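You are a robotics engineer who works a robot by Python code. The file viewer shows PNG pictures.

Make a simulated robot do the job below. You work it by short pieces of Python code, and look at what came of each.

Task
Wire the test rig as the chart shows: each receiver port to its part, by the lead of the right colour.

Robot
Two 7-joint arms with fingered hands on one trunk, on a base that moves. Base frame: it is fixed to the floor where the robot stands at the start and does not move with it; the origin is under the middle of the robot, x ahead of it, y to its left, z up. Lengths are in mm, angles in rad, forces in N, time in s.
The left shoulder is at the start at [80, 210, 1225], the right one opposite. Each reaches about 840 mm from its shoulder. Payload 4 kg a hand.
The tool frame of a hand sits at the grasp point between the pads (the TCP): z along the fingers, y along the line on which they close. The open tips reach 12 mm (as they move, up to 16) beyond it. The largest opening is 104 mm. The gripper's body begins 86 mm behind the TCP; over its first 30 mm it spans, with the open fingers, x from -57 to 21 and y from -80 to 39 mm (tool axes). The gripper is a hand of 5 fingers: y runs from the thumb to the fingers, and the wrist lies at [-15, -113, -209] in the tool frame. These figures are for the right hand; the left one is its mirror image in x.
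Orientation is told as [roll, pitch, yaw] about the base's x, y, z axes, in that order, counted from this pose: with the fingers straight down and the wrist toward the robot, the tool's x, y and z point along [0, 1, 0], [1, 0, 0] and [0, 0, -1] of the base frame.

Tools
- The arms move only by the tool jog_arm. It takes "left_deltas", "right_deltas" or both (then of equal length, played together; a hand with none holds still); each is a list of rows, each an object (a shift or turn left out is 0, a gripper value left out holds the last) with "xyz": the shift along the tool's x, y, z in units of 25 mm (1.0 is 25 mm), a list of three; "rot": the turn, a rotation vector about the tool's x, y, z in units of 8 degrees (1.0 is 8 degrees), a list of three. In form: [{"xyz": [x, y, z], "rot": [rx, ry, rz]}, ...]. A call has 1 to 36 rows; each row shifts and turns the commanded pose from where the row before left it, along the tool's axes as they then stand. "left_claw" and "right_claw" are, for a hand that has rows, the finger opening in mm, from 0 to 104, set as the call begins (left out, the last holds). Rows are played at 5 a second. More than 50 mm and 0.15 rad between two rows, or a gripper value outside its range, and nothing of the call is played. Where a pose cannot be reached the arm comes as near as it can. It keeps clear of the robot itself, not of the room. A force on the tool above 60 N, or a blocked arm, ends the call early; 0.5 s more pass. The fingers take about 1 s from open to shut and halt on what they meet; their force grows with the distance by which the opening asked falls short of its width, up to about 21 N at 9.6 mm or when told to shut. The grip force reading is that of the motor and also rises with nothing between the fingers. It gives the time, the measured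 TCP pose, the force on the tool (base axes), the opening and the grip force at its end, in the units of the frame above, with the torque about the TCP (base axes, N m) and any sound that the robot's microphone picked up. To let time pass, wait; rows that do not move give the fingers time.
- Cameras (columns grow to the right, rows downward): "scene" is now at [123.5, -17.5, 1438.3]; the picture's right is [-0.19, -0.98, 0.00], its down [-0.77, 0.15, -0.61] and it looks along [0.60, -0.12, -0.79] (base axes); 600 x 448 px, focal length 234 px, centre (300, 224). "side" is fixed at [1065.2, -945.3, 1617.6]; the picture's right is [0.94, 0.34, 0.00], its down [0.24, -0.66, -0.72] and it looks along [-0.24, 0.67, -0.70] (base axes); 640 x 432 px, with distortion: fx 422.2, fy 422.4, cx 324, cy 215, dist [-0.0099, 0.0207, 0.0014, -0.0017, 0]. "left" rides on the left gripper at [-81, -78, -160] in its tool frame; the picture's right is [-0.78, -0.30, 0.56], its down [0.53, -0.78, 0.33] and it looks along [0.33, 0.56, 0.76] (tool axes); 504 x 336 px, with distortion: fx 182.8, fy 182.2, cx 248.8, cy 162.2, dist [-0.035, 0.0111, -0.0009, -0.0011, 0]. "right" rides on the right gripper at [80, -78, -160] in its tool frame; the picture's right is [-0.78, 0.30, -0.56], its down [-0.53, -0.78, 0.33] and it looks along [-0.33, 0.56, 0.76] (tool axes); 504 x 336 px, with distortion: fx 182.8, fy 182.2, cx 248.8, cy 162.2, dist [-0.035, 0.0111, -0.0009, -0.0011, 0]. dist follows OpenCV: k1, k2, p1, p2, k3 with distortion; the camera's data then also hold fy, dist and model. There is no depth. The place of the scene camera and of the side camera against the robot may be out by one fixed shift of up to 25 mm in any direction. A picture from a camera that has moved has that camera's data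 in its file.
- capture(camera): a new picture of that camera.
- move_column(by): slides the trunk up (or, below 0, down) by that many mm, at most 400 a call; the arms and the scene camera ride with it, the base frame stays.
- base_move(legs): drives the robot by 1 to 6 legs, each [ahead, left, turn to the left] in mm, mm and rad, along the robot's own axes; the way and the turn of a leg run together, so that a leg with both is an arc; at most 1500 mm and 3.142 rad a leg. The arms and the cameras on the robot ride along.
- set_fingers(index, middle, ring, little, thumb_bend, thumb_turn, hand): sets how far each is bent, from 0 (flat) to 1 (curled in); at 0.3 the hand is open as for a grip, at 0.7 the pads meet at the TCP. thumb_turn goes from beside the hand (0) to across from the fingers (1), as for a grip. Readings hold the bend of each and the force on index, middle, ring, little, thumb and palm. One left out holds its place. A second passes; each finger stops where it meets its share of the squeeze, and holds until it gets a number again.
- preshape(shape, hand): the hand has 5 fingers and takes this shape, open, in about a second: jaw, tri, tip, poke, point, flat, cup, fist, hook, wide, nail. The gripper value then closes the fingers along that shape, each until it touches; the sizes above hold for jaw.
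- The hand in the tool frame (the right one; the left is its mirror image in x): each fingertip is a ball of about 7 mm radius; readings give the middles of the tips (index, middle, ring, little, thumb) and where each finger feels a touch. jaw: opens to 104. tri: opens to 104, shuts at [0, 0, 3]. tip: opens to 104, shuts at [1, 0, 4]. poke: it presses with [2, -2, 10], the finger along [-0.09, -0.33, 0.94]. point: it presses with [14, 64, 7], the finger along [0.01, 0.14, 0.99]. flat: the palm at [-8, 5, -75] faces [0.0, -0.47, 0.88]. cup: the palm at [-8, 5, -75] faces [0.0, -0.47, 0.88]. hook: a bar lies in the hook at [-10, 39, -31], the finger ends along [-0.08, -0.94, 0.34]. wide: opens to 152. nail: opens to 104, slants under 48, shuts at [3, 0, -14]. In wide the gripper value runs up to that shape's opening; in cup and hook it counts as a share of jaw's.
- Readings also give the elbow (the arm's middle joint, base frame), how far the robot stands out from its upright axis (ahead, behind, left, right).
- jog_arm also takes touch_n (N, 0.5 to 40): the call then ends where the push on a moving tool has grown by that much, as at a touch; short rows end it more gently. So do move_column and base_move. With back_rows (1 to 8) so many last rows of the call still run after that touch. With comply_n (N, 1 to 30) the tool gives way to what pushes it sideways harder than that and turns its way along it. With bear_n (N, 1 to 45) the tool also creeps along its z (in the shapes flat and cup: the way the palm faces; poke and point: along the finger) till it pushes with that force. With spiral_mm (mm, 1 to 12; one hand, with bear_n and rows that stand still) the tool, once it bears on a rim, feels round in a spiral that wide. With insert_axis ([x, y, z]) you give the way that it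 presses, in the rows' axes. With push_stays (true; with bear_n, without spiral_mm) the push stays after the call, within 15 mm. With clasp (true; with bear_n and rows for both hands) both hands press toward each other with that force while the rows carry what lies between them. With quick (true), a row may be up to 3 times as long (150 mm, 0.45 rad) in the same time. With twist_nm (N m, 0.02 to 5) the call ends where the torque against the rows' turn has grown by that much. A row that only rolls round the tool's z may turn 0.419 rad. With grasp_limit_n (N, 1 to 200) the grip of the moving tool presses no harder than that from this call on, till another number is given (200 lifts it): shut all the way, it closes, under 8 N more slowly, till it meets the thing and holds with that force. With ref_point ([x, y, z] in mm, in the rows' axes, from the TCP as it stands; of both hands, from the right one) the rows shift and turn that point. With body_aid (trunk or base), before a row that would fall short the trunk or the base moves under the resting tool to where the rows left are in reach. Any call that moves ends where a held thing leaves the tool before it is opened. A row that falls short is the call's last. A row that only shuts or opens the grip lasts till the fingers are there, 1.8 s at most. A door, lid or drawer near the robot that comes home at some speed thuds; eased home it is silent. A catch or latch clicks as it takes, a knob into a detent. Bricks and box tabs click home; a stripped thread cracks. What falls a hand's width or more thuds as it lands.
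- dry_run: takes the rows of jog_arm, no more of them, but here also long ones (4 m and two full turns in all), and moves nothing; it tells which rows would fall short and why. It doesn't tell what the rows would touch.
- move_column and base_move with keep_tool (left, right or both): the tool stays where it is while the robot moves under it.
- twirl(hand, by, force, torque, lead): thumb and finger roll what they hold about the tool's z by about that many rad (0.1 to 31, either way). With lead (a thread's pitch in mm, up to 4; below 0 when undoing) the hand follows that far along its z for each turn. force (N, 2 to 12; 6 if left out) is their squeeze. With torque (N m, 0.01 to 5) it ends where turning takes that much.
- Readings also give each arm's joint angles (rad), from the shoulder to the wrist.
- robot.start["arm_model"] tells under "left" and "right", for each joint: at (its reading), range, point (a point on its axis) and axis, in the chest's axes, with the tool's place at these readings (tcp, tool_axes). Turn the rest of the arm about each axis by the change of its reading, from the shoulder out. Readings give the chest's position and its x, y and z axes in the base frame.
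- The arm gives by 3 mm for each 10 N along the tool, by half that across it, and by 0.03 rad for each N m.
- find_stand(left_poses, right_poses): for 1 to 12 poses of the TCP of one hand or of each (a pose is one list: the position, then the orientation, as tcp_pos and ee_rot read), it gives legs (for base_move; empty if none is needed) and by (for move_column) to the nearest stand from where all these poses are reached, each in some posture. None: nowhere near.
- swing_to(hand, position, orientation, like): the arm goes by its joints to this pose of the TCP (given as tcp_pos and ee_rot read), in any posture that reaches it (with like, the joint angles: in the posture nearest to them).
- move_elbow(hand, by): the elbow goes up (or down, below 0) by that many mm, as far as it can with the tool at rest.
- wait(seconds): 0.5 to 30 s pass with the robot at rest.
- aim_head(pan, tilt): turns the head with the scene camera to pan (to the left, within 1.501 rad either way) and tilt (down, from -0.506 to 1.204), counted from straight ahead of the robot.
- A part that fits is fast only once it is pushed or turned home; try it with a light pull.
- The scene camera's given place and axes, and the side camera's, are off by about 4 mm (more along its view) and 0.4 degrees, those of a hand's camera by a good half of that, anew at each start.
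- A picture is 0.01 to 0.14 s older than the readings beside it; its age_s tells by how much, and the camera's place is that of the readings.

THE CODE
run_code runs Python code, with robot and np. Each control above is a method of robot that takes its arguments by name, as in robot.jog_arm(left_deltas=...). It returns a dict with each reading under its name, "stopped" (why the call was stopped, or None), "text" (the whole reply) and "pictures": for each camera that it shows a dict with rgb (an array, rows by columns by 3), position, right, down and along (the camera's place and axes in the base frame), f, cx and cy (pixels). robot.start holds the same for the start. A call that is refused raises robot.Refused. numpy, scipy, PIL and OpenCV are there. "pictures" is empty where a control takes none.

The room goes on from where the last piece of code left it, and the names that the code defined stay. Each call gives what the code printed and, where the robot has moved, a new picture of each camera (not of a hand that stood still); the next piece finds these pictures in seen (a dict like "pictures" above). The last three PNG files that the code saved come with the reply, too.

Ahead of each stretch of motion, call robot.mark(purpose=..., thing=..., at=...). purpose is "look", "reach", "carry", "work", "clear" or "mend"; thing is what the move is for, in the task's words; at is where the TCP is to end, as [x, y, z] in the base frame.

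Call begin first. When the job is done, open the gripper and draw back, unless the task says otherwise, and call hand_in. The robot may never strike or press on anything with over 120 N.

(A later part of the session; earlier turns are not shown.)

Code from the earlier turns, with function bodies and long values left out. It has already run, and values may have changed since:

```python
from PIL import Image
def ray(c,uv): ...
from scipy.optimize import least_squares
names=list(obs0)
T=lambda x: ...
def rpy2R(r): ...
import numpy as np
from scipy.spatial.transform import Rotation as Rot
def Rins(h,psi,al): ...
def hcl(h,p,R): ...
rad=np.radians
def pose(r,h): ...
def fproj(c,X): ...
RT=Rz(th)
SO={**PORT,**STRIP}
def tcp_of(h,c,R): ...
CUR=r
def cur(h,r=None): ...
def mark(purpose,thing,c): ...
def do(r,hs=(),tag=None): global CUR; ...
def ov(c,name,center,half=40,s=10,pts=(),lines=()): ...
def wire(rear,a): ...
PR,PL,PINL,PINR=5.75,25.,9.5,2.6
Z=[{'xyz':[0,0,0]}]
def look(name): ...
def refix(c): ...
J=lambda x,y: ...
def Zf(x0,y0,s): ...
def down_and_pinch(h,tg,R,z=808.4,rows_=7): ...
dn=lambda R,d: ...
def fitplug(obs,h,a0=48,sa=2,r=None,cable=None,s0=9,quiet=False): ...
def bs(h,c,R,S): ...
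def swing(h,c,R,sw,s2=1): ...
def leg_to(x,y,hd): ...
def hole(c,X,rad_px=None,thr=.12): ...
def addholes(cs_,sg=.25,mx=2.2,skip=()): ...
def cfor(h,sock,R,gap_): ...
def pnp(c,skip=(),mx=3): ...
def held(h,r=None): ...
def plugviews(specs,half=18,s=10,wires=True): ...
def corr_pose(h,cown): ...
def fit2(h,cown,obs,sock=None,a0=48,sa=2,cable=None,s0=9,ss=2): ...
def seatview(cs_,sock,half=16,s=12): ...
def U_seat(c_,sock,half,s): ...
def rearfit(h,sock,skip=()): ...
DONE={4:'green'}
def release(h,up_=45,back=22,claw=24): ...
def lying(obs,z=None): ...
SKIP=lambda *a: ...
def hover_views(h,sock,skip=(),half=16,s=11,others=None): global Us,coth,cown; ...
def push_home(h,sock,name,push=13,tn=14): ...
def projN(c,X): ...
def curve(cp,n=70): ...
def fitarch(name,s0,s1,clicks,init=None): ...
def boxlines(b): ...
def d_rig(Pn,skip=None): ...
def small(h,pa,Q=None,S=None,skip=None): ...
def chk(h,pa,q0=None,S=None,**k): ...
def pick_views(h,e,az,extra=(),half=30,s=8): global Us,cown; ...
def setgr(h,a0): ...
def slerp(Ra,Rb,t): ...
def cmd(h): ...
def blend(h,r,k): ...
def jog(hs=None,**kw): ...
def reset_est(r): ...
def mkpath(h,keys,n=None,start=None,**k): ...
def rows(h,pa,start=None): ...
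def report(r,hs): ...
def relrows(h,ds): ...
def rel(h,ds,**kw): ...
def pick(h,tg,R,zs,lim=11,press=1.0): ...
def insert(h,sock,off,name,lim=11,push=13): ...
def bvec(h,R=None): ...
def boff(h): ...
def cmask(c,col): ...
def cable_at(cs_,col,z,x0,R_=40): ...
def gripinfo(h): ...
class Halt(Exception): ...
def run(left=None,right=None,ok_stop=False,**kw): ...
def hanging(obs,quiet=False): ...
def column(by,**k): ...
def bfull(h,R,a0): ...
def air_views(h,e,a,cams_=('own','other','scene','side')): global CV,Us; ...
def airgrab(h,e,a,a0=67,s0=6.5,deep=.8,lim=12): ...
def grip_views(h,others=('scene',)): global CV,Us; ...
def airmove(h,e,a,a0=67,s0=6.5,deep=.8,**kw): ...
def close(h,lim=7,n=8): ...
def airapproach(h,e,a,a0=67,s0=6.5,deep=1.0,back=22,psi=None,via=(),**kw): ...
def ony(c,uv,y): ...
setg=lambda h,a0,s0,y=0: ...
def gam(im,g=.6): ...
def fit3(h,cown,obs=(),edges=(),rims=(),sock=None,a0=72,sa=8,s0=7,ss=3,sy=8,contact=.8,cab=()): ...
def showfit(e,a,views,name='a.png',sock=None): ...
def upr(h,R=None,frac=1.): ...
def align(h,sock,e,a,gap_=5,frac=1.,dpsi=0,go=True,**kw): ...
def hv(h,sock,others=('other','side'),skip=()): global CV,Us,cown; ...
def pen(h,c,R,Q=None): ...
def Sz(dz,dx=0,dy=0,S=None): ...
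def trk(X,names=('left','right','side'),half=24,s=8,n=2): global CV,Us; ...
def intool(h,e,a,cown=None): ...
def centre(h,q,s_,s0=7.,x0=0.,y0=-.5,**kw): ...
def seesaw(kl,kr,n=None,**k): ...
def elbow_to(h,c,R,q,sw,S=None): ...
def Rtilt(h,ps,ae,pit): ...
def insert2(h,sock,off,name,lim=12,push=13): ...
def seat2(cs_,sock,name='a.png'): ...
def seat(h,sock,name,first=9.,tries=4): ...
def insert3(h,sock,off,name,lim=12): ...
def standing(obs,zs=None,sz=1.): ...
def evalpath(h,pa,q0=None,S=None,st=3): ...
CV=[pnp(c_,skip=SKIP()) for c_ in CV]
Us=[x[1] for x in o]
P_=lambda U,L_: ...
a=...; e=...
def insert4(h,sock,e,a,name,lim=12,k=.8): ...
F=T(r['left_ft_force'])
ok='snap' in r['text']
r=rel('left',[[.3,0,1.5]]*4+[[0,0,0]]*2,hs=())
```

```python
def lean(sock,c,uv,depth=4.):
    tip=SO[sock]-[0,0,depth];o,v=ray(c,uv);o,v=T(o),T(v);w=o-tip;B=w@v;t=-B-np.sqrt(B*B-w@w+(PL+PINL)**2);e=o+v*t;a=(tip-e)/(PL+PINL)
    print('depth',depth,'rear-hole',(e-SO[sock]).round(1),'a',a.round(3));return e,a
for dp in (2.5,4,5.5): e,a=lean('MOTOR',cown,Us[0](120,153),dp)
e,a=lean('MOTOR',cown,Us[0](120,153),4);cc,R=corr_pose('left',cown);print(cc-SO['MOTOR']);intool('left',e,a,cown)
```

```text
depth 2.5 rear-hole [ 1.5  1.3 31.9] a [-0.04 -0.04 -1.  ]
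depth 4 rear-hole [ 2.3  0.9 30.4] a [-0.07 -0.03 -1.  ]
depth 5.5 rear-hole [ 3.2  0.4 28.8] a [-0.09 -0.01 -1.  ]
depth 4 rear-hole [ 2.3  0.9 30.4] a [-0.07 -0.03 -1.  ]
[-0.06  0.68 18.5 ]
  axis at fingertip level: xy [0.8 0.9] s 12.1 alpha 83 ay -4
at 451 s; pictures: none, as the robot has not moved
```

```python
def turn(h,a,deg,d=(0,0,0),n=4):
    cc,R=cmd(h);w=np.cross(a,[0,0,-1.]);w/=np.linalg.norm(w);R2=Rot.from_rotvec(w*rad(deg)).as_matrix()@R
    pa=[(cc+np.array(d)*k/n,slerp(R,R2,k/n)) for k in range(1,n+1)];pa+=pa[-1:]*2;print('hcl',int(hcl(h,tcp_of(h,*pa[-1]),R2)))
    r=jog(hs=(),**{h+'_deltas':rows(h,pa)});print('F',T(r[h+'_ft_force']).round(1),'snap' in r['text']);return r
r=turn('left',a,7,(.6,-.5,-.5))
r=rel('left',[[0,0,-1]]*8+[[0,0,0]]*3,hs=());F=T(r['left_ft_force']);ok='snap' in r['text'];print(ok,F.round(1),cur('left')[0].round(1))
if ok: DONE['MOTOR']='yellow'
gripinfo('left');seat2([look('left'),look('side'),look('scene')],'MOTOR')
```

```text
hcl 32
F [-0.1 -1.  -0.2] False
False [-2.4  0.7 14.5] [ 790.5 -138.5  841.1]
  tips [[-9.1, 4.3, 3.4], [9.4, 8.8, 4.8], [-5.5, -5.3, 2.3]] touch [[-4.9, 4.4, 7.2], [5.8, 7.5, 4.9], None, None, [-2.4, -1.2, 2.7]] [6.9, 11.0, 0.0, 0.0, 16.0, 0.0]
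left holes 3 shift [ 1.3  1.  -1.5] [-1.3  1.6  0.6] rms 0.24
side holes 8 shift [-0.4  1.  -0.6] [ 0.3 -0.4  0. ] rms 0.06
scene holes 8 shift [-0.2  0.1  0.4] [ 0.  -0.2  0.5] rms 0.03
at 455 s; pictures: scene, left, side, a.png
```

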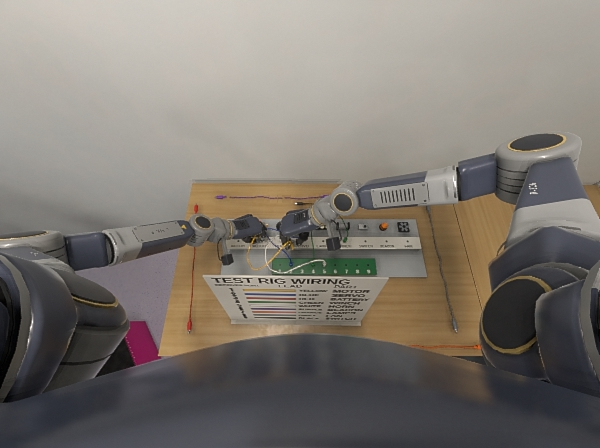

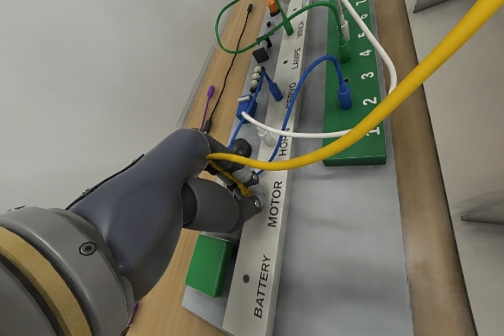

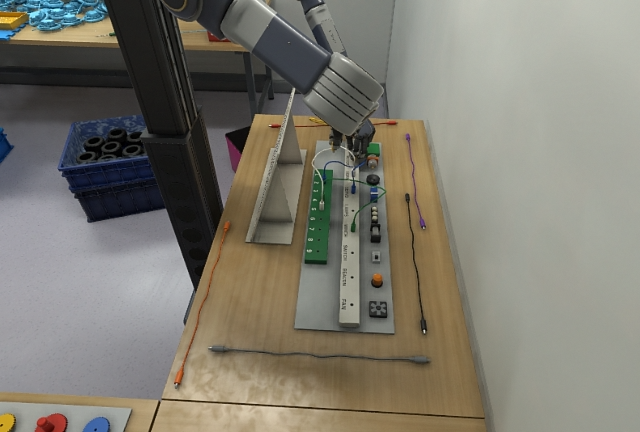

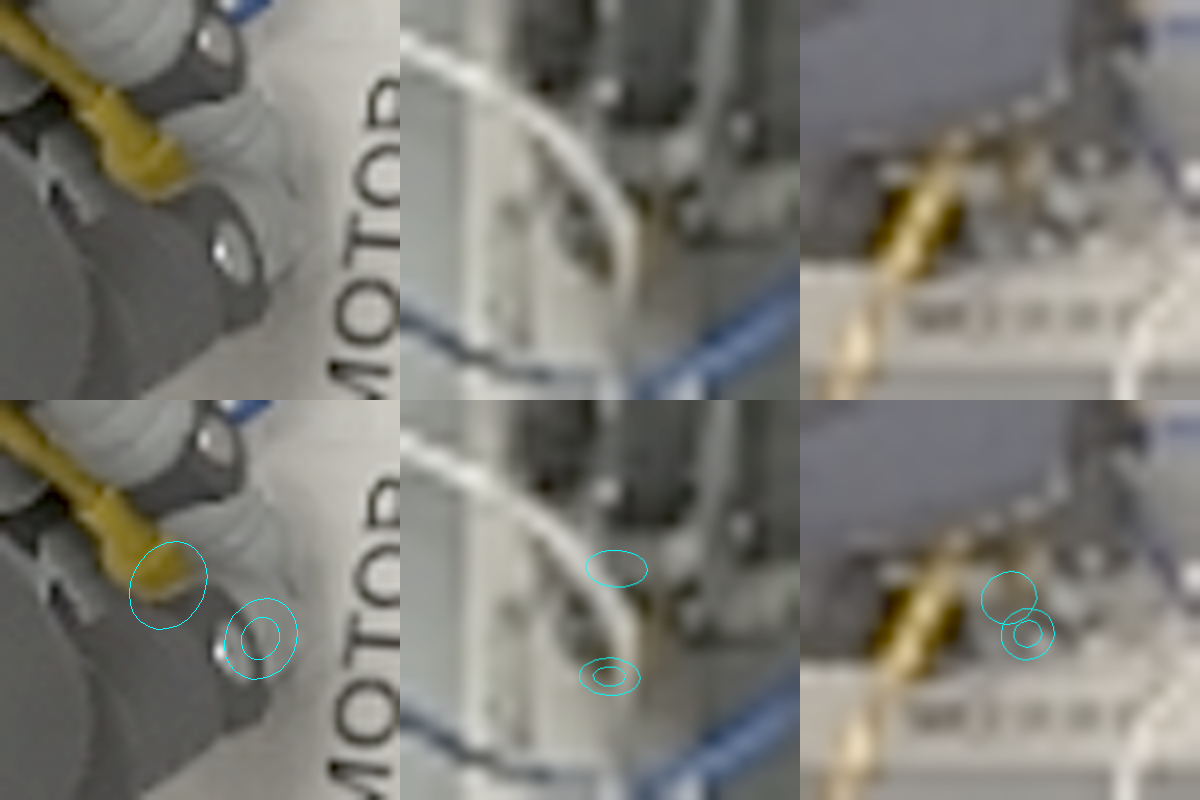

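```python
print({k:v for k,v in CUR.items() if 'torque' in k})
def spiral(h,sock,name,mm=3,f=14,n=4):
    cc,R=cmd(h);ax=R.T@np.array([0,0,-1.])
    r=robot.jog_arm(**{h+'_deltas':Z*n},bear_n=f,spiral_mm=mm,insert_axis=ax.tolist());r=do(r,[h]);reset_est(r)
    ok='snap' in r['text'];print(r['stopped'],'|',[l for l in r['text'].split('\n') if any(w in l for w in ('spiral','felt','sank','heard','touch'))][:6])
    if ok: DONE[sock]=name
    return r
r=spiral('left','MOTOR','yellow');gripinfo('left');seat2([look('left'),look('side'),look('scene')],'MOTOR')
```

```text
{'left_torque': [-0.03, 0.03, 0.0], 'right_torque': [0.01, 0.04, 0.03]}
left c [ 792.2 -137.6  841.8] sw 91 jm 0.13 armcl 79 F [1.6 0.1 3. ] w 1.6 ff [10.2, 11.2]
NOTE ['the left tool went since the first touch: [1.5, 2.1, 0.6]']
None | ['left_touch: [[-6.9, 6.5, 5.7], [4.7, 5.7, 6.9], -, -, [-4.0, 0.4, 2.7]]', 'right_touch: [[6.9, 6.8, 4.2], [-4.7, 2.4, 3.5], -, -, [-2.6, -1.3, 2.8]]', 'the left tool went since the first touch: [1.5, 2.1, 0.6]']
  tips [[-9.4, 5.7, 3.5], [9.9, 7.9, 4.3], [-5.5, -5.2, 0.4]] touch [[-6.9, 6.5, 5.7], [4.7, 5.7, 6.9], None, None, [-4.0, 0.4, 2.7]] [10.2, 17.4, 0.0, 0.0, 11.2, 0.0]
left holes 3 shift [ 0.4  0.3 -1.6] [-2.1  0.7  0.5] rms 0.25
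side holes 8 shift [-0.4  1.  -0.6] [ 0.3 -0.4  0. ] rms 0.06
scene holes 8 shift [0.  0.  0.2] [-0.2 -0.2 -0.5] rms 0.03
at 471 s; pictures: scene, side, a.png
```

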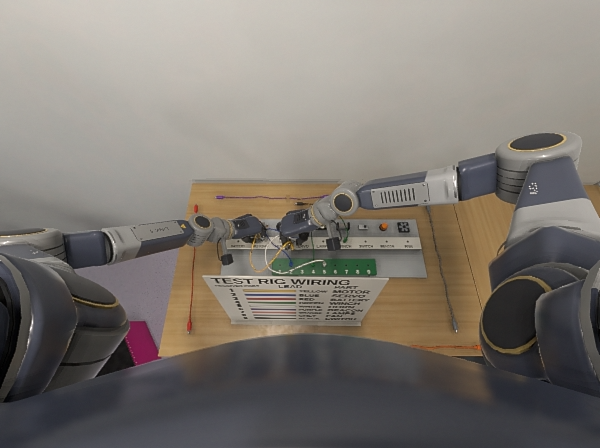

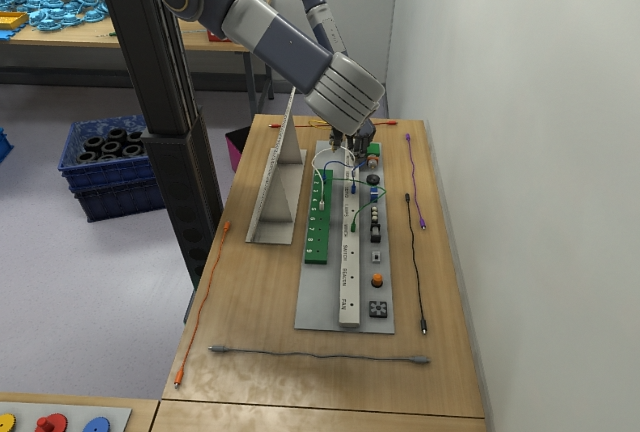

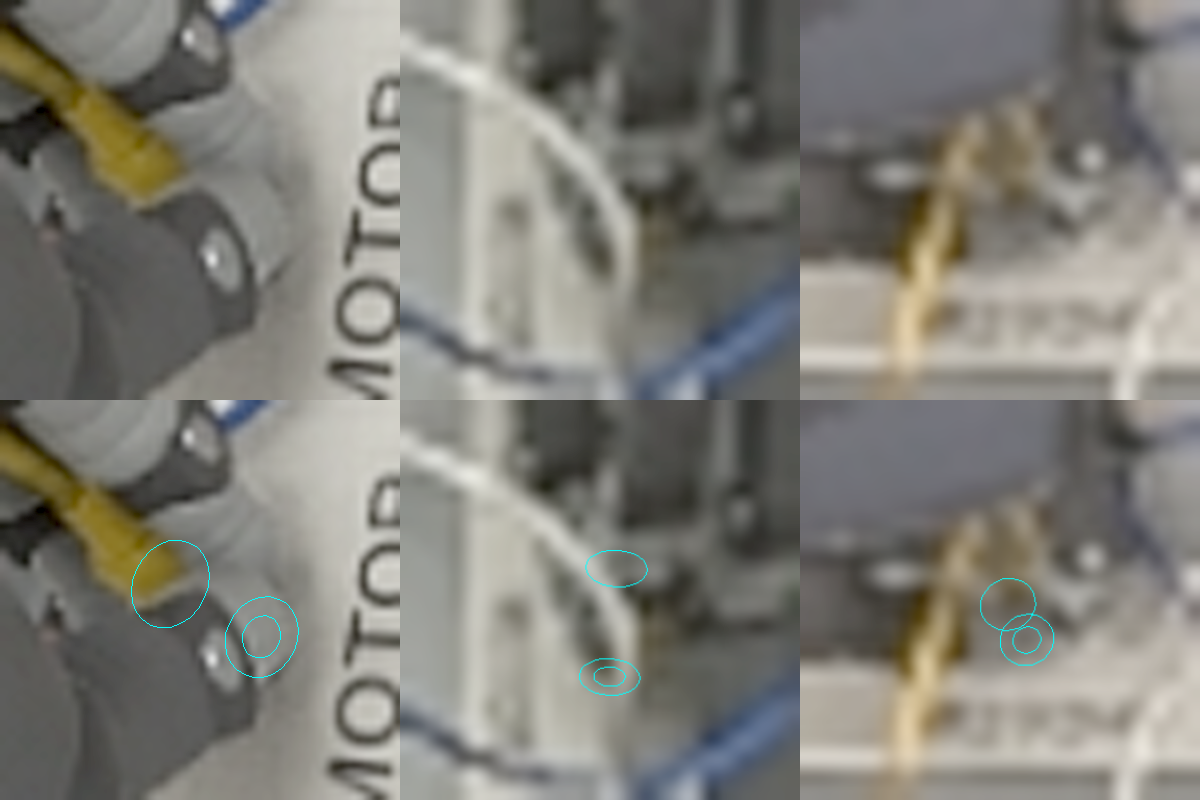

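```python
hv('left','MOTOR',others=('side','scene'))
cc,R=corr_pose('left',cown);p=tcp_of('left',cc,R);tc=np.array([t for t in CUR['left_touch'] if t is not None]);print('contacts-hole',(p+tc@R.T-SO['MOTOR']).round(1));print('tips-hole',(p+np.array(CUR['left_fingertips'])[[0,1,4]]@R.T-SO['MOTOR']).round(1))
cs_=[cown,CV[1],CV[2]]
L_=wire(SO['MOTOR']+[0,0,PL],[0,0,-1])[:2]
Image.fromarray(np.hstack([gam(ov(c_,None,SO['MOTOR']+[0,0,20],hf,s_,pts=list(p+tc@R.T))[0],.75) for c_,hf,s_ in zip(cs_,(30,20,20),(8,12,12))])).save('b.png')
```

```text
left holes 3 shift [ 0.4  0.3 -1.6] [-2.1  0.7  0.5] rms 0.26
side holes 8 shift [-0.4  1.  -0.7] [ 0.3 -0.4 -0.1] rms 0.07
scene holes 8 shift [-0.   0.1  0.3] [-0.2 -0.3 -0.5] rms 0.03
[10.2, 17.4, 0.0, 0.0, 11.2, 0.0] [[-9.4, 5.7, 3.5], [9.9, 7.9, 4.3], [-5.5, -5.2, 0.4]] pred tip-hole [  3.6   1.3 -10.5] a [ 0.01  0.04 -1.  ]
contacts-hole [[-0.9 -8.5 16.1]
 [ 8.5 -1.9 13.9]
 [-1.5 -1.5 18.4]]
tips-hole [[-3.4 -8.8 18.4]
 [14.2 -0.8 16.2]
 [-5.7  2.8 20.3]]
at 471 s; pictures: a.png, b.png
```

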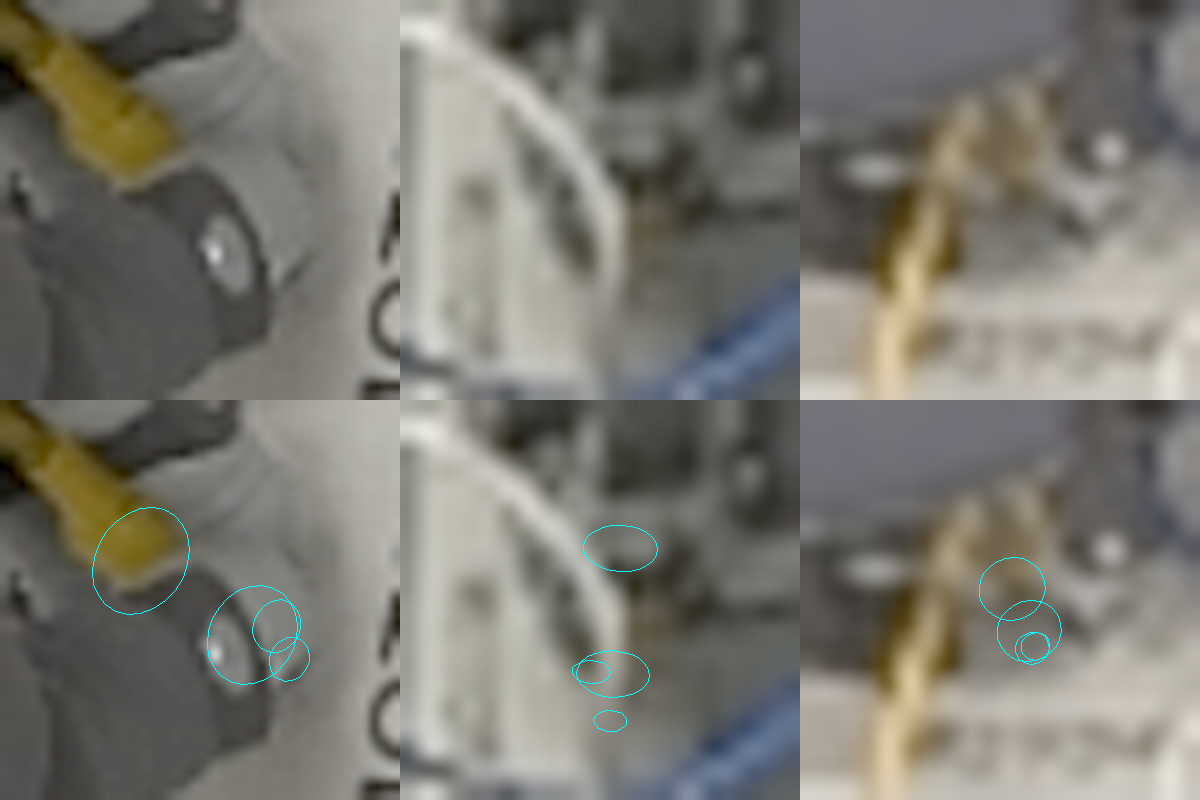

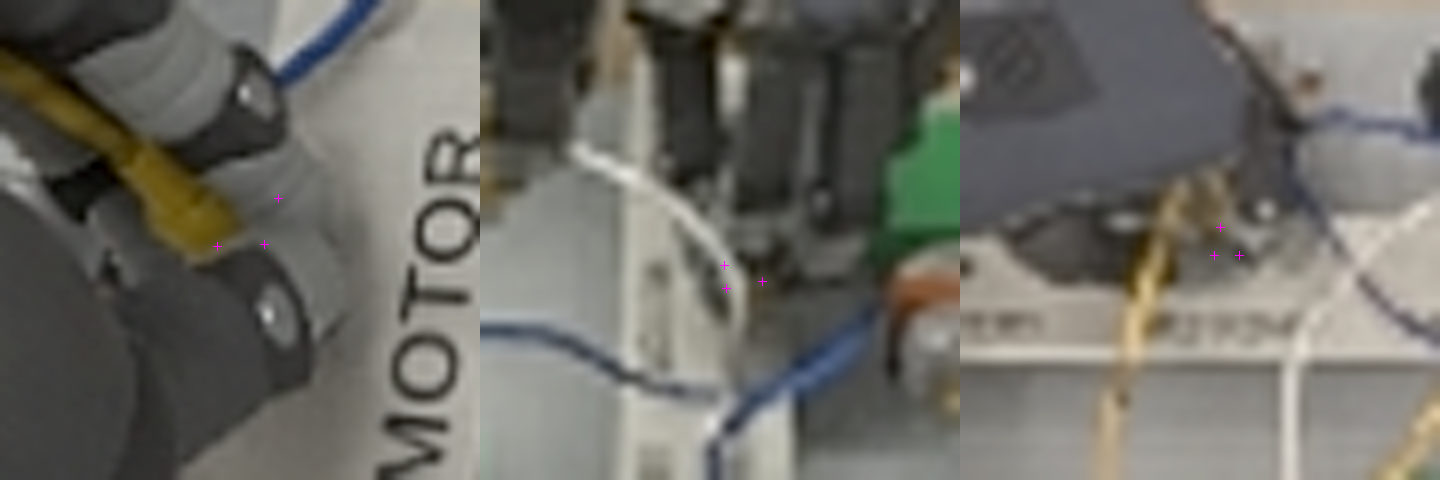

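```python
def centre_ft(h,cown=None):
    cc,R=corr_pose(h,cown) if cown is not None else cur(h);p=tcp_of(h,cc,R);ft=p+np.array(CUR[h+'_fingertips'])[[0,1,4]]@R.T
    tc=np.array([t for t in CUR[h+'_touch'] if t is not None]);tc=p+tc@R.T
    s=least_squares(lambda x:np.r_[(np.linalg.norm(ft[:,:2]-x[:2],axis=1)-x[2])/.8,(np.linalg.norm(tc[:,:2]-x[:2],axis=1)-5.3)/.8,(x[2]-10.7)/1.],np.r_[ft[:,:2].mean(0),10.7])
    return np.r_[s.x[:2],ft[:,2].mean()]
print(centre_ft('left',cown)-SO['MOTOR'])
a=np.array([-3.6,3.2,-26.]);a/=np.linalg.norm(a)
r=turn('left',a,5,(-2.6,2.3,-4.5),n=6);ok='snap' in r['text']
if ok: DONE['MOTOR']='yellow'
gripinfo('left');seat2([look('left'),look('side'),look('scene')],'MOTOR');print(centre_ft('left',pnp(look('left'),skip=SKIP('MOTOR')))-SO['MOTOR'])
```

```text
[ 3.5  -3.11 18.32]
hcl 21
F [ 3.4 -0.8  9.9] False
  tips [[-9.4, 5.7, 3.5], [9.2, 7.4, 5.0], [-6.6, -4.0, 1.5]] touch [[-7.0, 5.2, 5.9], [4.6, 4.9, 7.2], None, None, [-4.3, 0.1, 1.7]] [10.0, 18.7, 0.0, 0.0, 11.5, 0.1]
left holes 4 shift [ 0.7  0.2 -1.5] [-0.4  0.5  0.7] rms 0.15
side holes 8 shift [-0.4  1.1 -0.7] [ 0.3 -0.4  0. ] rms 0.06
scene holes 8 shift [ 0.  -0.1  0.1] [-0.1 -0.2 -0.1] rms 0.03
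left holes 4 shift [ 0.7  0.2 -1.5] [-0.3  0.6  0.7] rms 0.16
[ 1.2  -0.32 15.17]
at 473 s; pictures: scene, left, side, a.png
```

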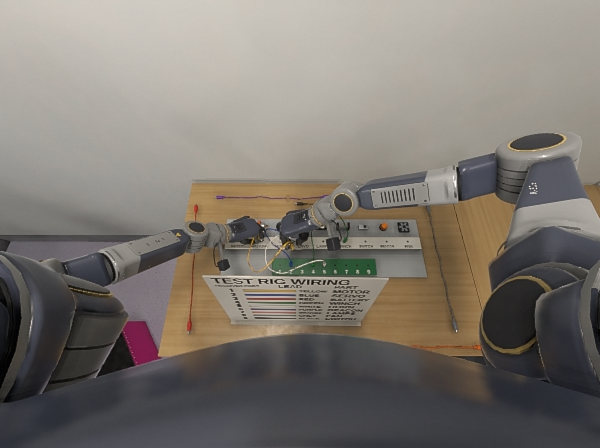

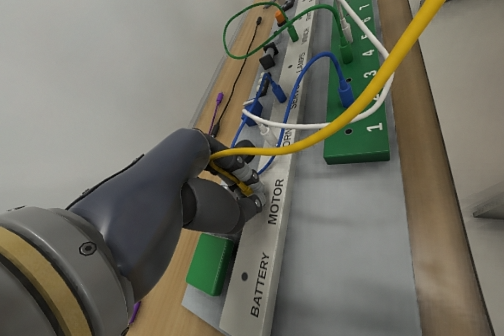

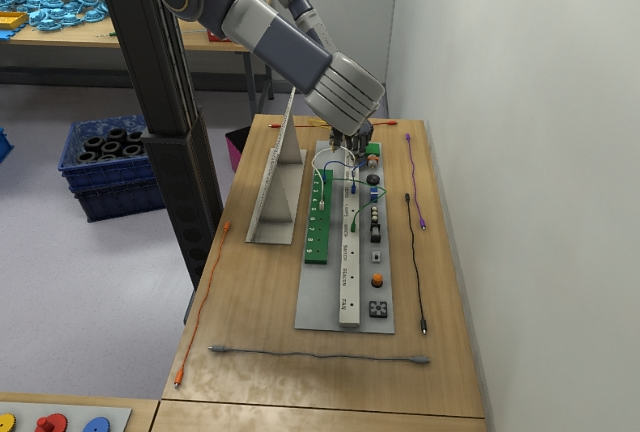

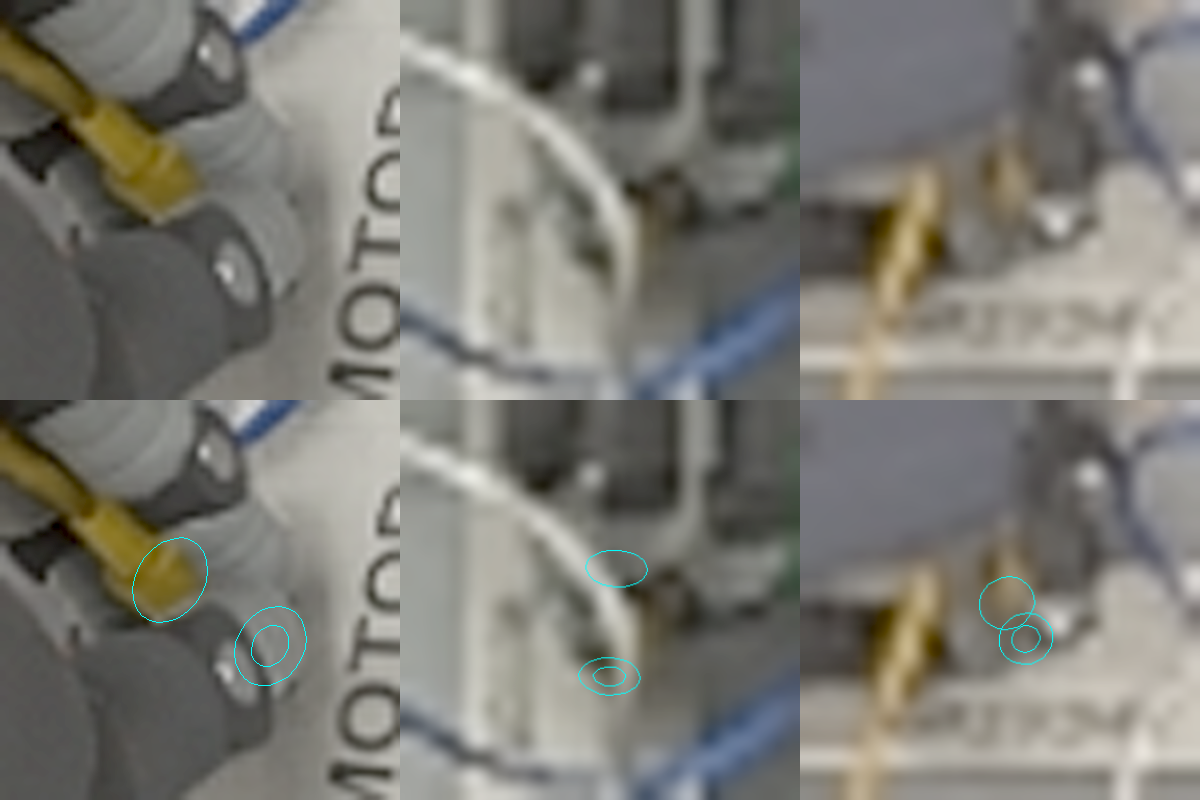

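```python
r=rel('left',[[.2,0,-.8]]*6+[[0,0,0]]*3,hs=());F=T(r['left_ft_force']);ok='snap' in r['text'];print(ok,F.round(1),cur('left')[0].round(1),r['left_torque'])
if ok: DONE['MOTOR']='yellow'
gripinfo('left');seat2([look('left'),look('side'),look('scene')],'MOTOR');print(centre_ft('left',pnp(look('left'),skip=SKIP('MOTOR')))-SO['MOTOR'])
```

```text
False [ 0.8  1.2 17.2] [ 790.5 -134.9  836.9] [-0.06, -0.11, 0.01]
  tips [[-9.4, 5.7, 3.5], [9.8, 5.8, 4.6], [-6.6, -4.0, 1.5]] touch [[-7.1, 5.4, 6.2], [4.2, 6.0, 5.8], None, None, [-4.0, 0.1, 2.0]] [9.8, 17.1, 0.0, 0.1, 14.9, 0.1]
left holes 4 shift [ 0.3 -0.2 -2.1] [0.6 0.3 0.6] rms 0.15
side holes 8 shift [-0.4  0.9 -0.6] [ 0.2 -0.4  0. ] rms 0.06
scene holes 8 shift [-0.2 -0.   0.4] [ 0.2 -0.2  0.2] rms 0.03
left holes 4 shift [ 0.3 -0.2 -2.1] [0.6 0.4 0.6] rms 0.15
[ 1.38 -0.22 12.49]
at 475 s; pictures: scene, side, a.png
```

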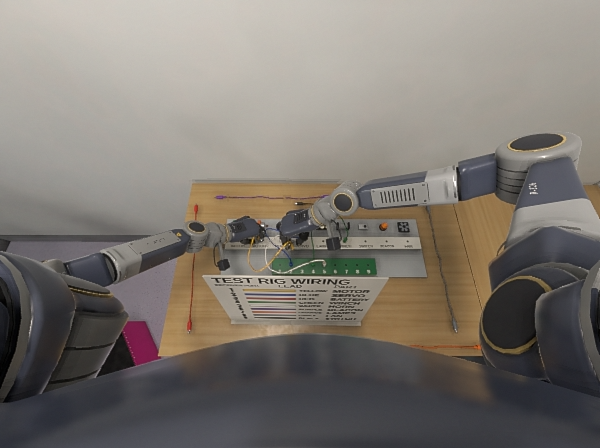

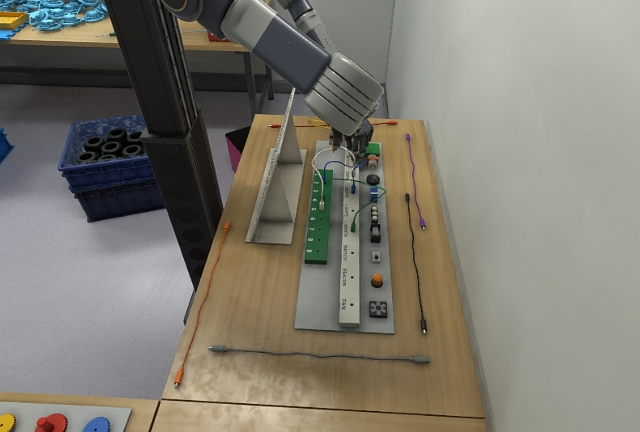

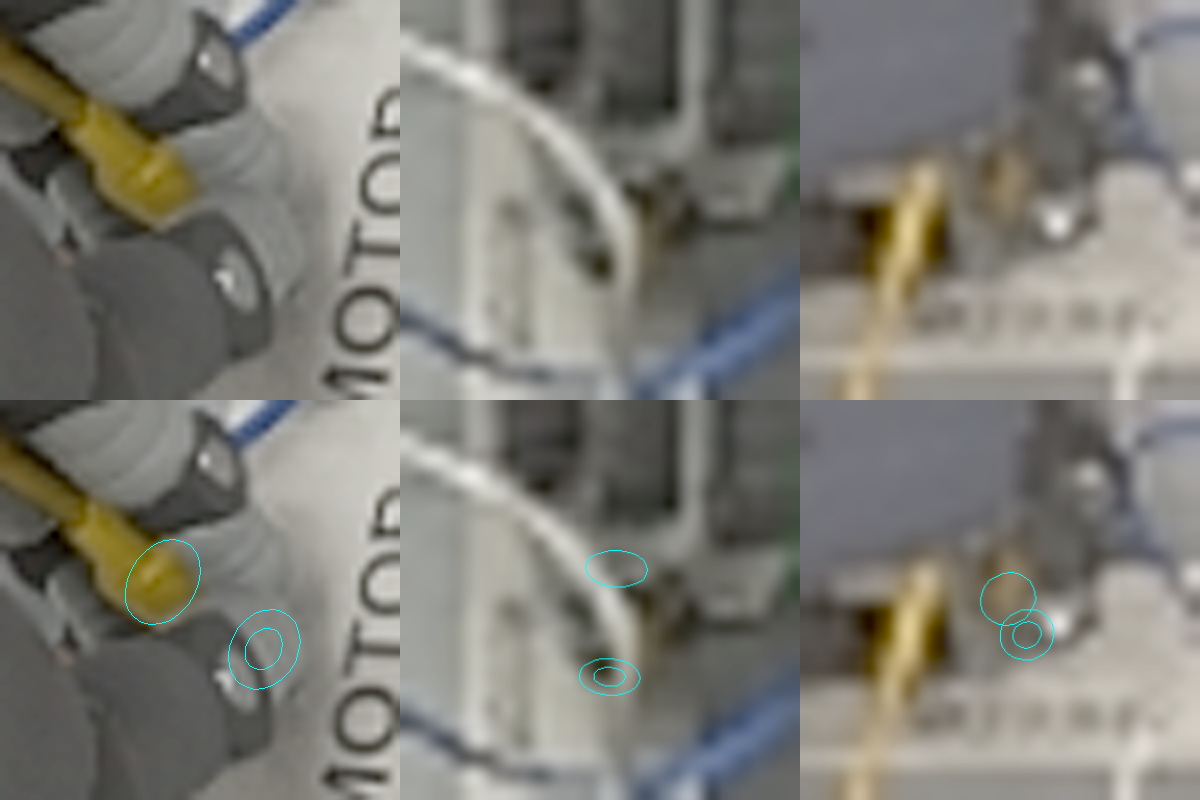

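```python
mark('mend','yellow lead at MOTOR',SO['MOTOR']+[0,0,22])
r=rel('left',[[0,0,1.4]]*4,hs=());print(T(r['left_ft_force']).round(1))
cl,Rl=cur('left');RG=Rins('left',rad(58),rad(72));tg=SO['MOTOR']+[0,0,24]-bvec('left')*2
pl=[cmd('left')]*3+mkpath('left',[(tg,RG)],v=5,w=.07);r=run(left=pl,left_claw=28)
seat2([look('left'),look('side'),look('scene')],'MOTOR')
```

```text
[1.6 1.1 6.5]
left c [ 791.6 -136.7  844.7] sw 97 jm 0.19 armcl 118 F [-0.1 -0.6 -0.1] w 28.1 ff [0.0, 0.1]
  err {'left': [-1.6, 0.6, -2.3]}
left holes 5 shift [ 0.8  0.  -1.4] [-0.6 -0.3 -1.7] rms 0.07
side holes 8 shift [-0.4  1.  -0.7] [ 0.3 -0.4  0. ] rms 0.06
scene holes 9 shift [ 0.1  0.1 -0.1] [-0.2 -0.4 -0.3] rms 0.03
at 479 s; pictures: scene, left, side, a.png
```

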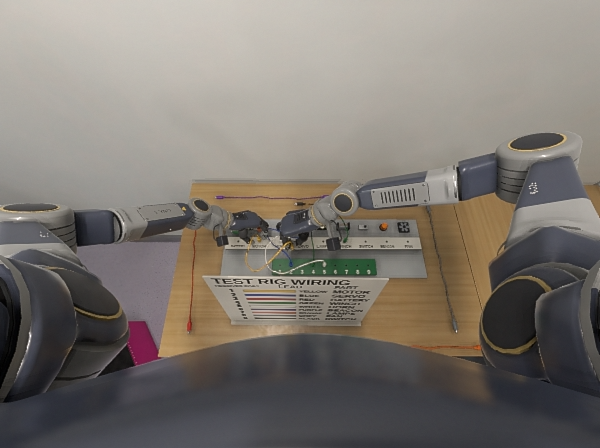

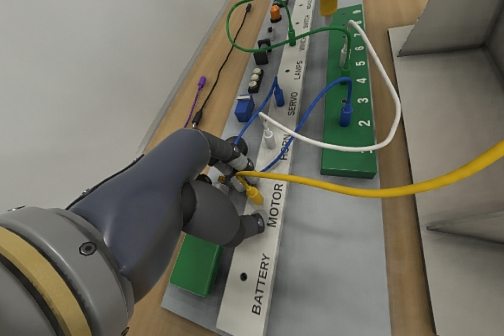

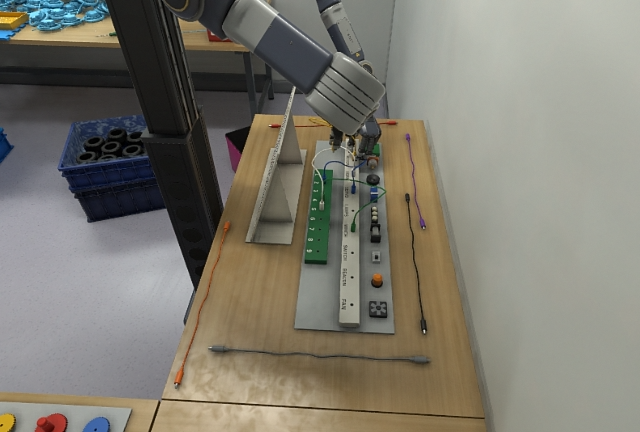

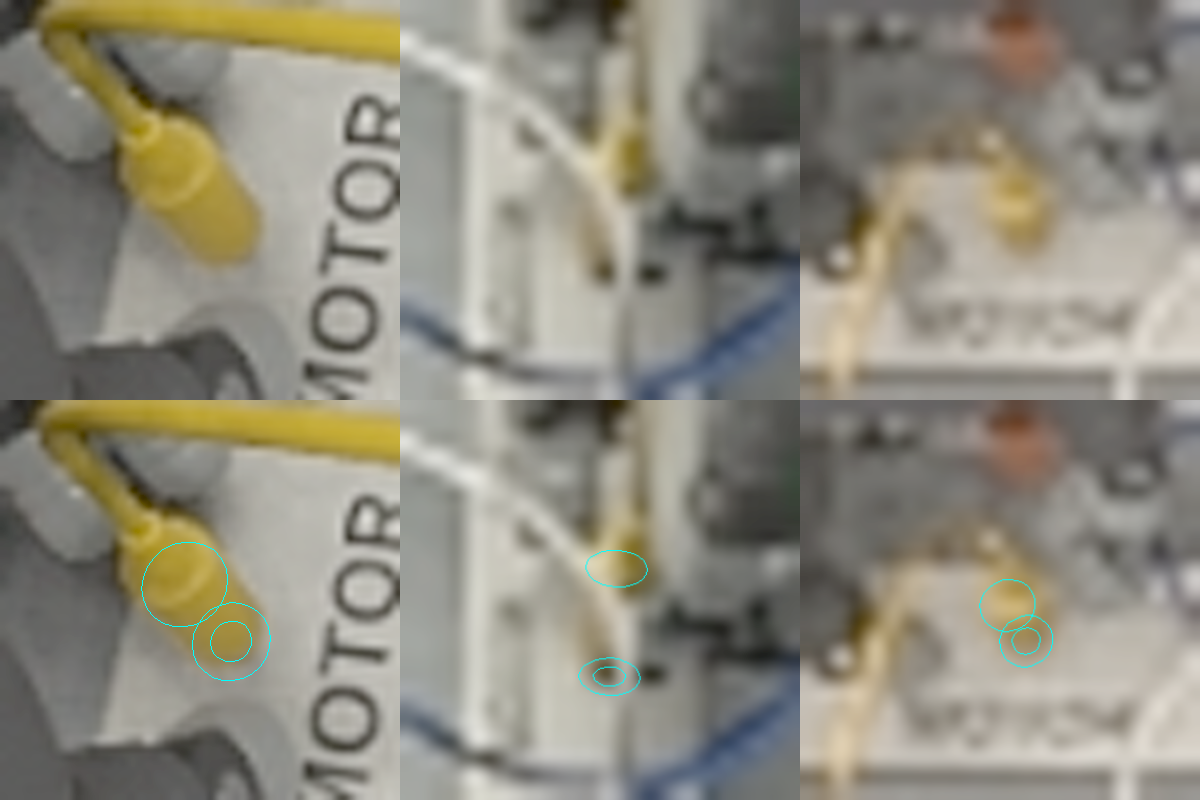

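```python
cL=pnp(look('left'),skip=SKIP('MOTOR'));im,U=ov(cL,None,SO['MOTOR']+[0,0,15],25,8)
e,a=hanging([(cL,U(167,160),U(222,226),.3),(pnp(look('side'),skip=SKIP('MOTOR')),ov(pnp(look('side'),skip=SKIP('MOTOR')),None,SO['MOTOR']+[0,0,15],12,16)[1](212,150),None,1.5)])
for dp in (3,4,5): e,a=lean('MOTOR',cL,U(167,160),dp);print('  front px err',(fproj(cL,RT@(e+a*PL))-U(222,226)).round(1))
e,a=lean('MOTOR',cL,U(167,160),3.8)
cc,R=corr_pose('left',cL);c0,R0=cmd('left');R2=Rins('left',rad(58),rad(80))
tg=e+a*6.5-R2[:,1]*1.5+(c0-cc);print((tg-c0).round(1))
r=run(left=mkpath('left',[(tg,R2)],v=4,w=.05))
cL=pnp(look('left'),skip=SKIP('MOTOR'));q,s_=intool('left',e,a,cL)
seat2([cL,look('side'),look('scene')],'MOTOR')
```

```text
left holes 5 shift [ 0.8  0.1 -1.4] [-0.5 -0.3 -1.4] rms 0.11
side holes 8 shift [-0.5  1.1 -0.7] [ 0.3 -0.5  0.2] rms 0.07
side holes 8 shift [-0.4  1.  -0.6] [ 0.3 -0.4  0. ] rms 0.06
rear [ 793.  -139.8  852.2] a [-0.04  0.03 -1.  ] res [ 0.   0.  -0.  -0.   0.2 -0.1 -0.   0. ]
depth 3 rear-hole [ 0.6 -0.7 31.5] a [-0.02  0.02 -1.  ]
  front px err [-0.4 -0.1]
depth 4 rear-hole [ 1.  -1.1 30.5] a [-0.03  0.03 -1.  ]
  front px err [-0.3  0.1]
depth 5 rear-hole [ 1.3 -1.4 29.4] a [-0.04  0.04 -1.  ]
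  front px err [-0.1  0.3]
depth 3.8 rear-hole [ 0.9 -1.  30.7] a [-0.03  0.03 -1.  ]
[-1.  -1.1  3.8]
left c [ 788.9 -136.4  849. ] sw 101 jm 0.11 armcl 99 F [-0.2 -0.  -0.2] w 28.1 ff [0.0, 0.0]
  err {'left': [-2.8, 1.8, -1.2]}
left holes 4 shift [ 0.5 -1.   0.6] [ 1.1 -2.2  1.2] rms 0.21
  axis at fingertip level: xy [3.5 0. ] s 5.9 alpha 68 ay -9
left holes 4 shift [ 0.4 -0.1  0.3] [ 1.  -2.1  0.8] rms 0.18
side holes 8 shift [-0.4  1.  -0.6] [ 0.3 -0.4  0.1] rms 0.07
scene holes 9 shift [ 0.1  0.  -0.1] [-0.2 -0.4 -0.4] rms 0.03
at 480 s; pictures: scene, left, side, a.png
```

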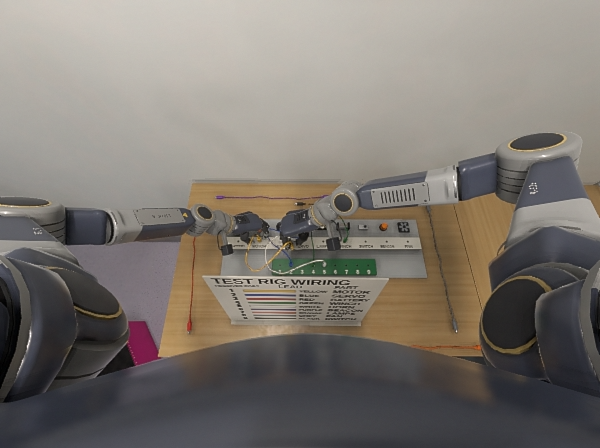

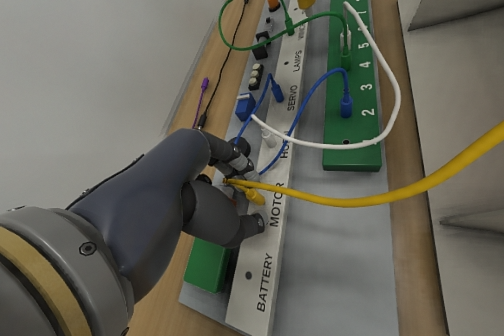

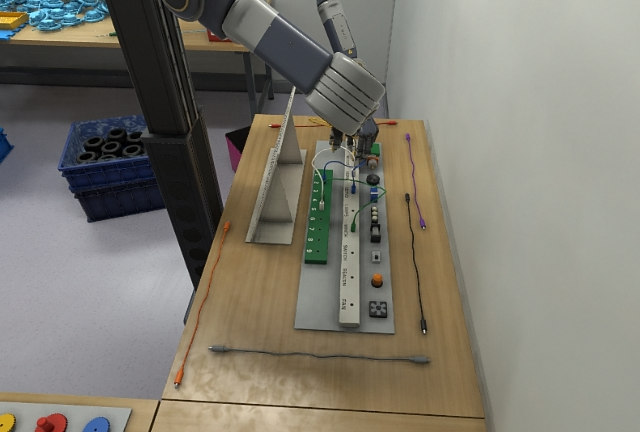

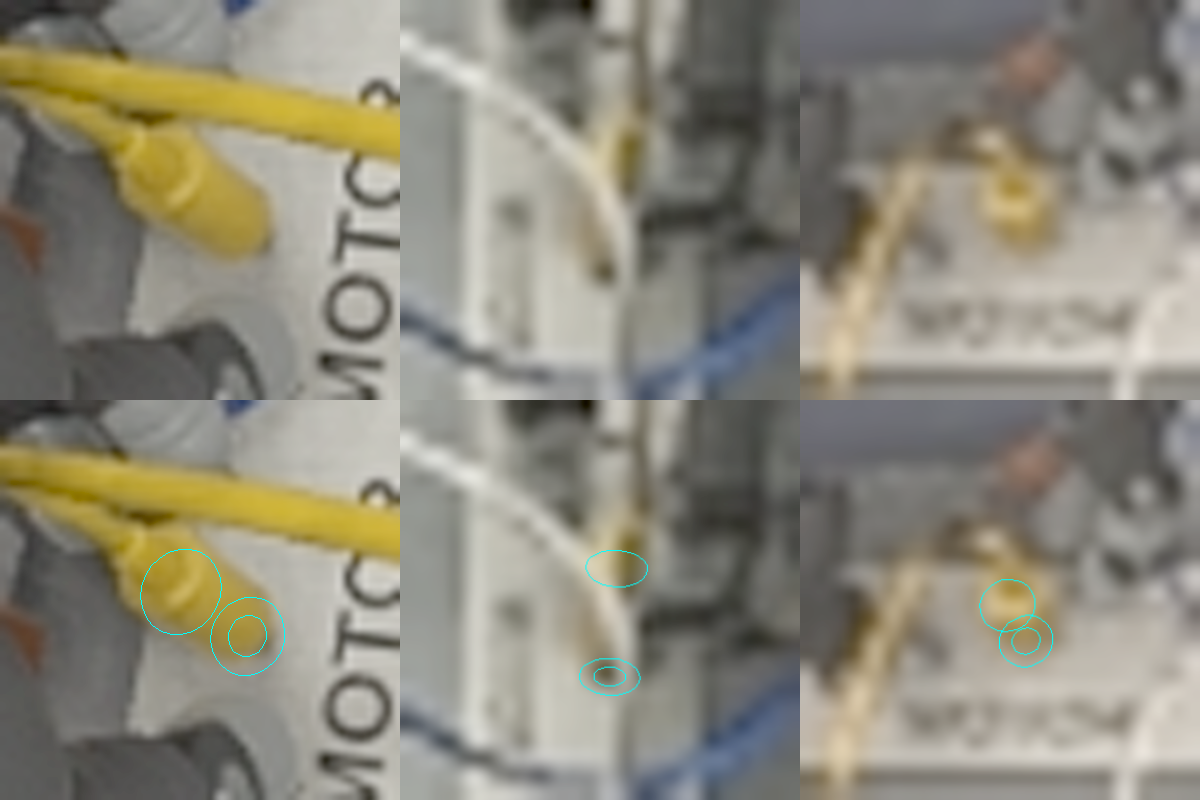

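```python
print(np.degrees(Rot.from_matrix(cur('left')[1]@R2.T).as_rotvec()).round(1),np.degrees(Rot.from_matrix(cmd('left')[1]@R2.T).as_rotvec()).round(1),a,e)
im,U=ov(cL,None,SO['MOTOR']+[0,0,15],25,8)
e,a=lean('MOTOR',cL,U(160,170),3.8);q,s_=intool('left',e,a,cL);print(cur('left')[0]-cmd('left')[0])
```

```text
[ -9.5  13.7 -58. ] [ -2.8   4.1 -17.4] [-0.03  0.03 -1.  ] [ 792.38 -139.28  853.72]
depth 3.8 rear-hole [ 0.6 -1.1 30.7] a [-0.02  0.03 -1.  ]
  axis at fingertip level: xy [3.3 0.3] s 5.8 alpha 68 ay -10
[-1.96  1.27 -0.81]
at 480 s; pictures: none, as the robot has not moved
```

```python
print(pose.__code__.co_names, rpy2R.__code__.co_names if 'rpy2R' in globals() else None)
R0=np.array([[0,1,0],[1,0,0],[0,0,-1.]])
print(np.degrees(Rot.from_matrix(cur('left')[1]@R2.T).as_rotvec()).round(1))
reset_est(CUR)
import types
G_=globals();used=set()
for k,f in list(G_.items()):
    if isinstance(f,types.FunctionType) and f.__globals__ is G_:
        def names(co):
            import dis
            s={i.argval for i in dis.get_instructions(co) if i.opname=='LOAD_GLOBAL'}
            for c_ in co.co_consts:
                if isinstance(c_,types.CodeType): s|=names(c_)
            return s
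        used|=names(f.__code__)
print(sorted(n for n in used if n in G_ and not callable(G_[n]) and not isinstance(G_[n],types.ModuleType)))
print(sorted(n for n in used if n in G_ and callable(G_[n]) and len(n)<=4))
cL=pnp(look('left'),skip=SKIP('MOTOR'));e,a=lean('MOTOR',cL,U(160,170),3.8);q,s_=intool('left',e,a,cL)
```

```text
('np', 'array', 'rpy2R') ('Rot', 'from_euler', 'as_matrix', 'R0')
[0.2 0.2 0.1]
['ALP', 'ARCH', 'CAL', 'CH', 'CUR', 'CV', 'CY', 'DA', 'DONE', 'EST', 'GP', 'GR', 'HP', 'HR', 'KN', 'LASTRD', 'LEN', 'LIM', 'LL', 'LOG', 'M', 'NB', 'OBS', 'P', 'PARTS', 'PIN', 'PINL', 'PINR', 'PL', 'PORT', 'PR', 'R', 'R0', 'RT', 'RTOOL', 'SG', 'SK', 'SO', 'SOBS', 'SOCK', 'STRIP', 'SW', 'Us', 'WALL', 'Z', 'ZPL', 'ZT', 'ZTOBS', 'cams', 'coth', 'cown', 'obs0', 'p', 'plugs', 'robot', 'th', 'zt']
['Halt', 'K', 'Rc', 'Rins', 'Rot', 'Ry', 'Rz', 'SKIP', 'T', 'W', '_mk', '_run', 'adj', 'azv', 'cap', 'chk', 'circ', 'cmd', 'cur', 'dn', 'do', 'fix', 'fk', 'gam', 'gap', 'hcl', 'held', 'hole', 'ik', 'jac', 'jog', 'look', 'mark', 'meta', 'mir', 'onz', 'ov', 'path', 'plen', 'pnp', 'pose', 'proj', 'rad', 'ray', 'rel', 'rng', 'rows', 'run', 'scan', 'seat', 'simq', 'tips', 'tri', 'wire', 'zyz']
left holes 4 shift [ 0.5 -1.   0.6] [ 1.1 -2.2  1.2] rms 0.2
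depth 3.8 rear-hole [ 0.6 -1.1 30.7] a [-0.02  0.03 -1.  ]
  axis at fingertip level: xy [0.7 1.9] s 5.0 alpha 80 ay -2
at 480 s; pictures: none, as the robot has not moved
```

```python
r=rel('left',[[0,0,-1]]*2,hs=());r=close('left',14,n=6)
cL=pnp(look('left'),skip=SKIP('MOTOR'));print(centre_ft('left',cL)-SO['MOTOR'],T(r['left_ft_force']).round(1))
seat2([cL,look('side'),look('scene')],'MOTOR')
```

```text
left c [ 791.4 -137.   847.8] sw 101 jm 0.11 armcl 99 F [ 3.2 -0.  -0.1] w 4.3 ff [9.7, 11.2]
  tips [[-9.1, 6.6, 4.8], [8.3, 8.8, 3.8], [-0.8, -10.1, 2.6]] touch [[-5.7, 4.9, 4.0], [3.8, 5.7, 9.1], None, None, [-0.1, -4.9, 1.5]] [9.7, 13.5, 0.0, 0.0, 11.2, 0.1]
left holes 3 shift [-0.2  0.4 -1.5] [ 0.  -0.4  0.3] rms 0.04
[ 0.37  0.81 23.05] [ 3.2 -0.  -0.1]
left holes 3 shift [ 0.1  0.1 -0.2] [-0.6 -0.1 -0. ] rms 0.03
side holes 8 shift [-0.4  1.  -0.6] [ 0.3 -0.4  0. ] rms 0.07
scene holes 9 shift [-0.   0.1  0. ] [-0.1 -0.3 -0.3] rms 0.03
at 483 s; pictures: scene, left, side, a.png
```

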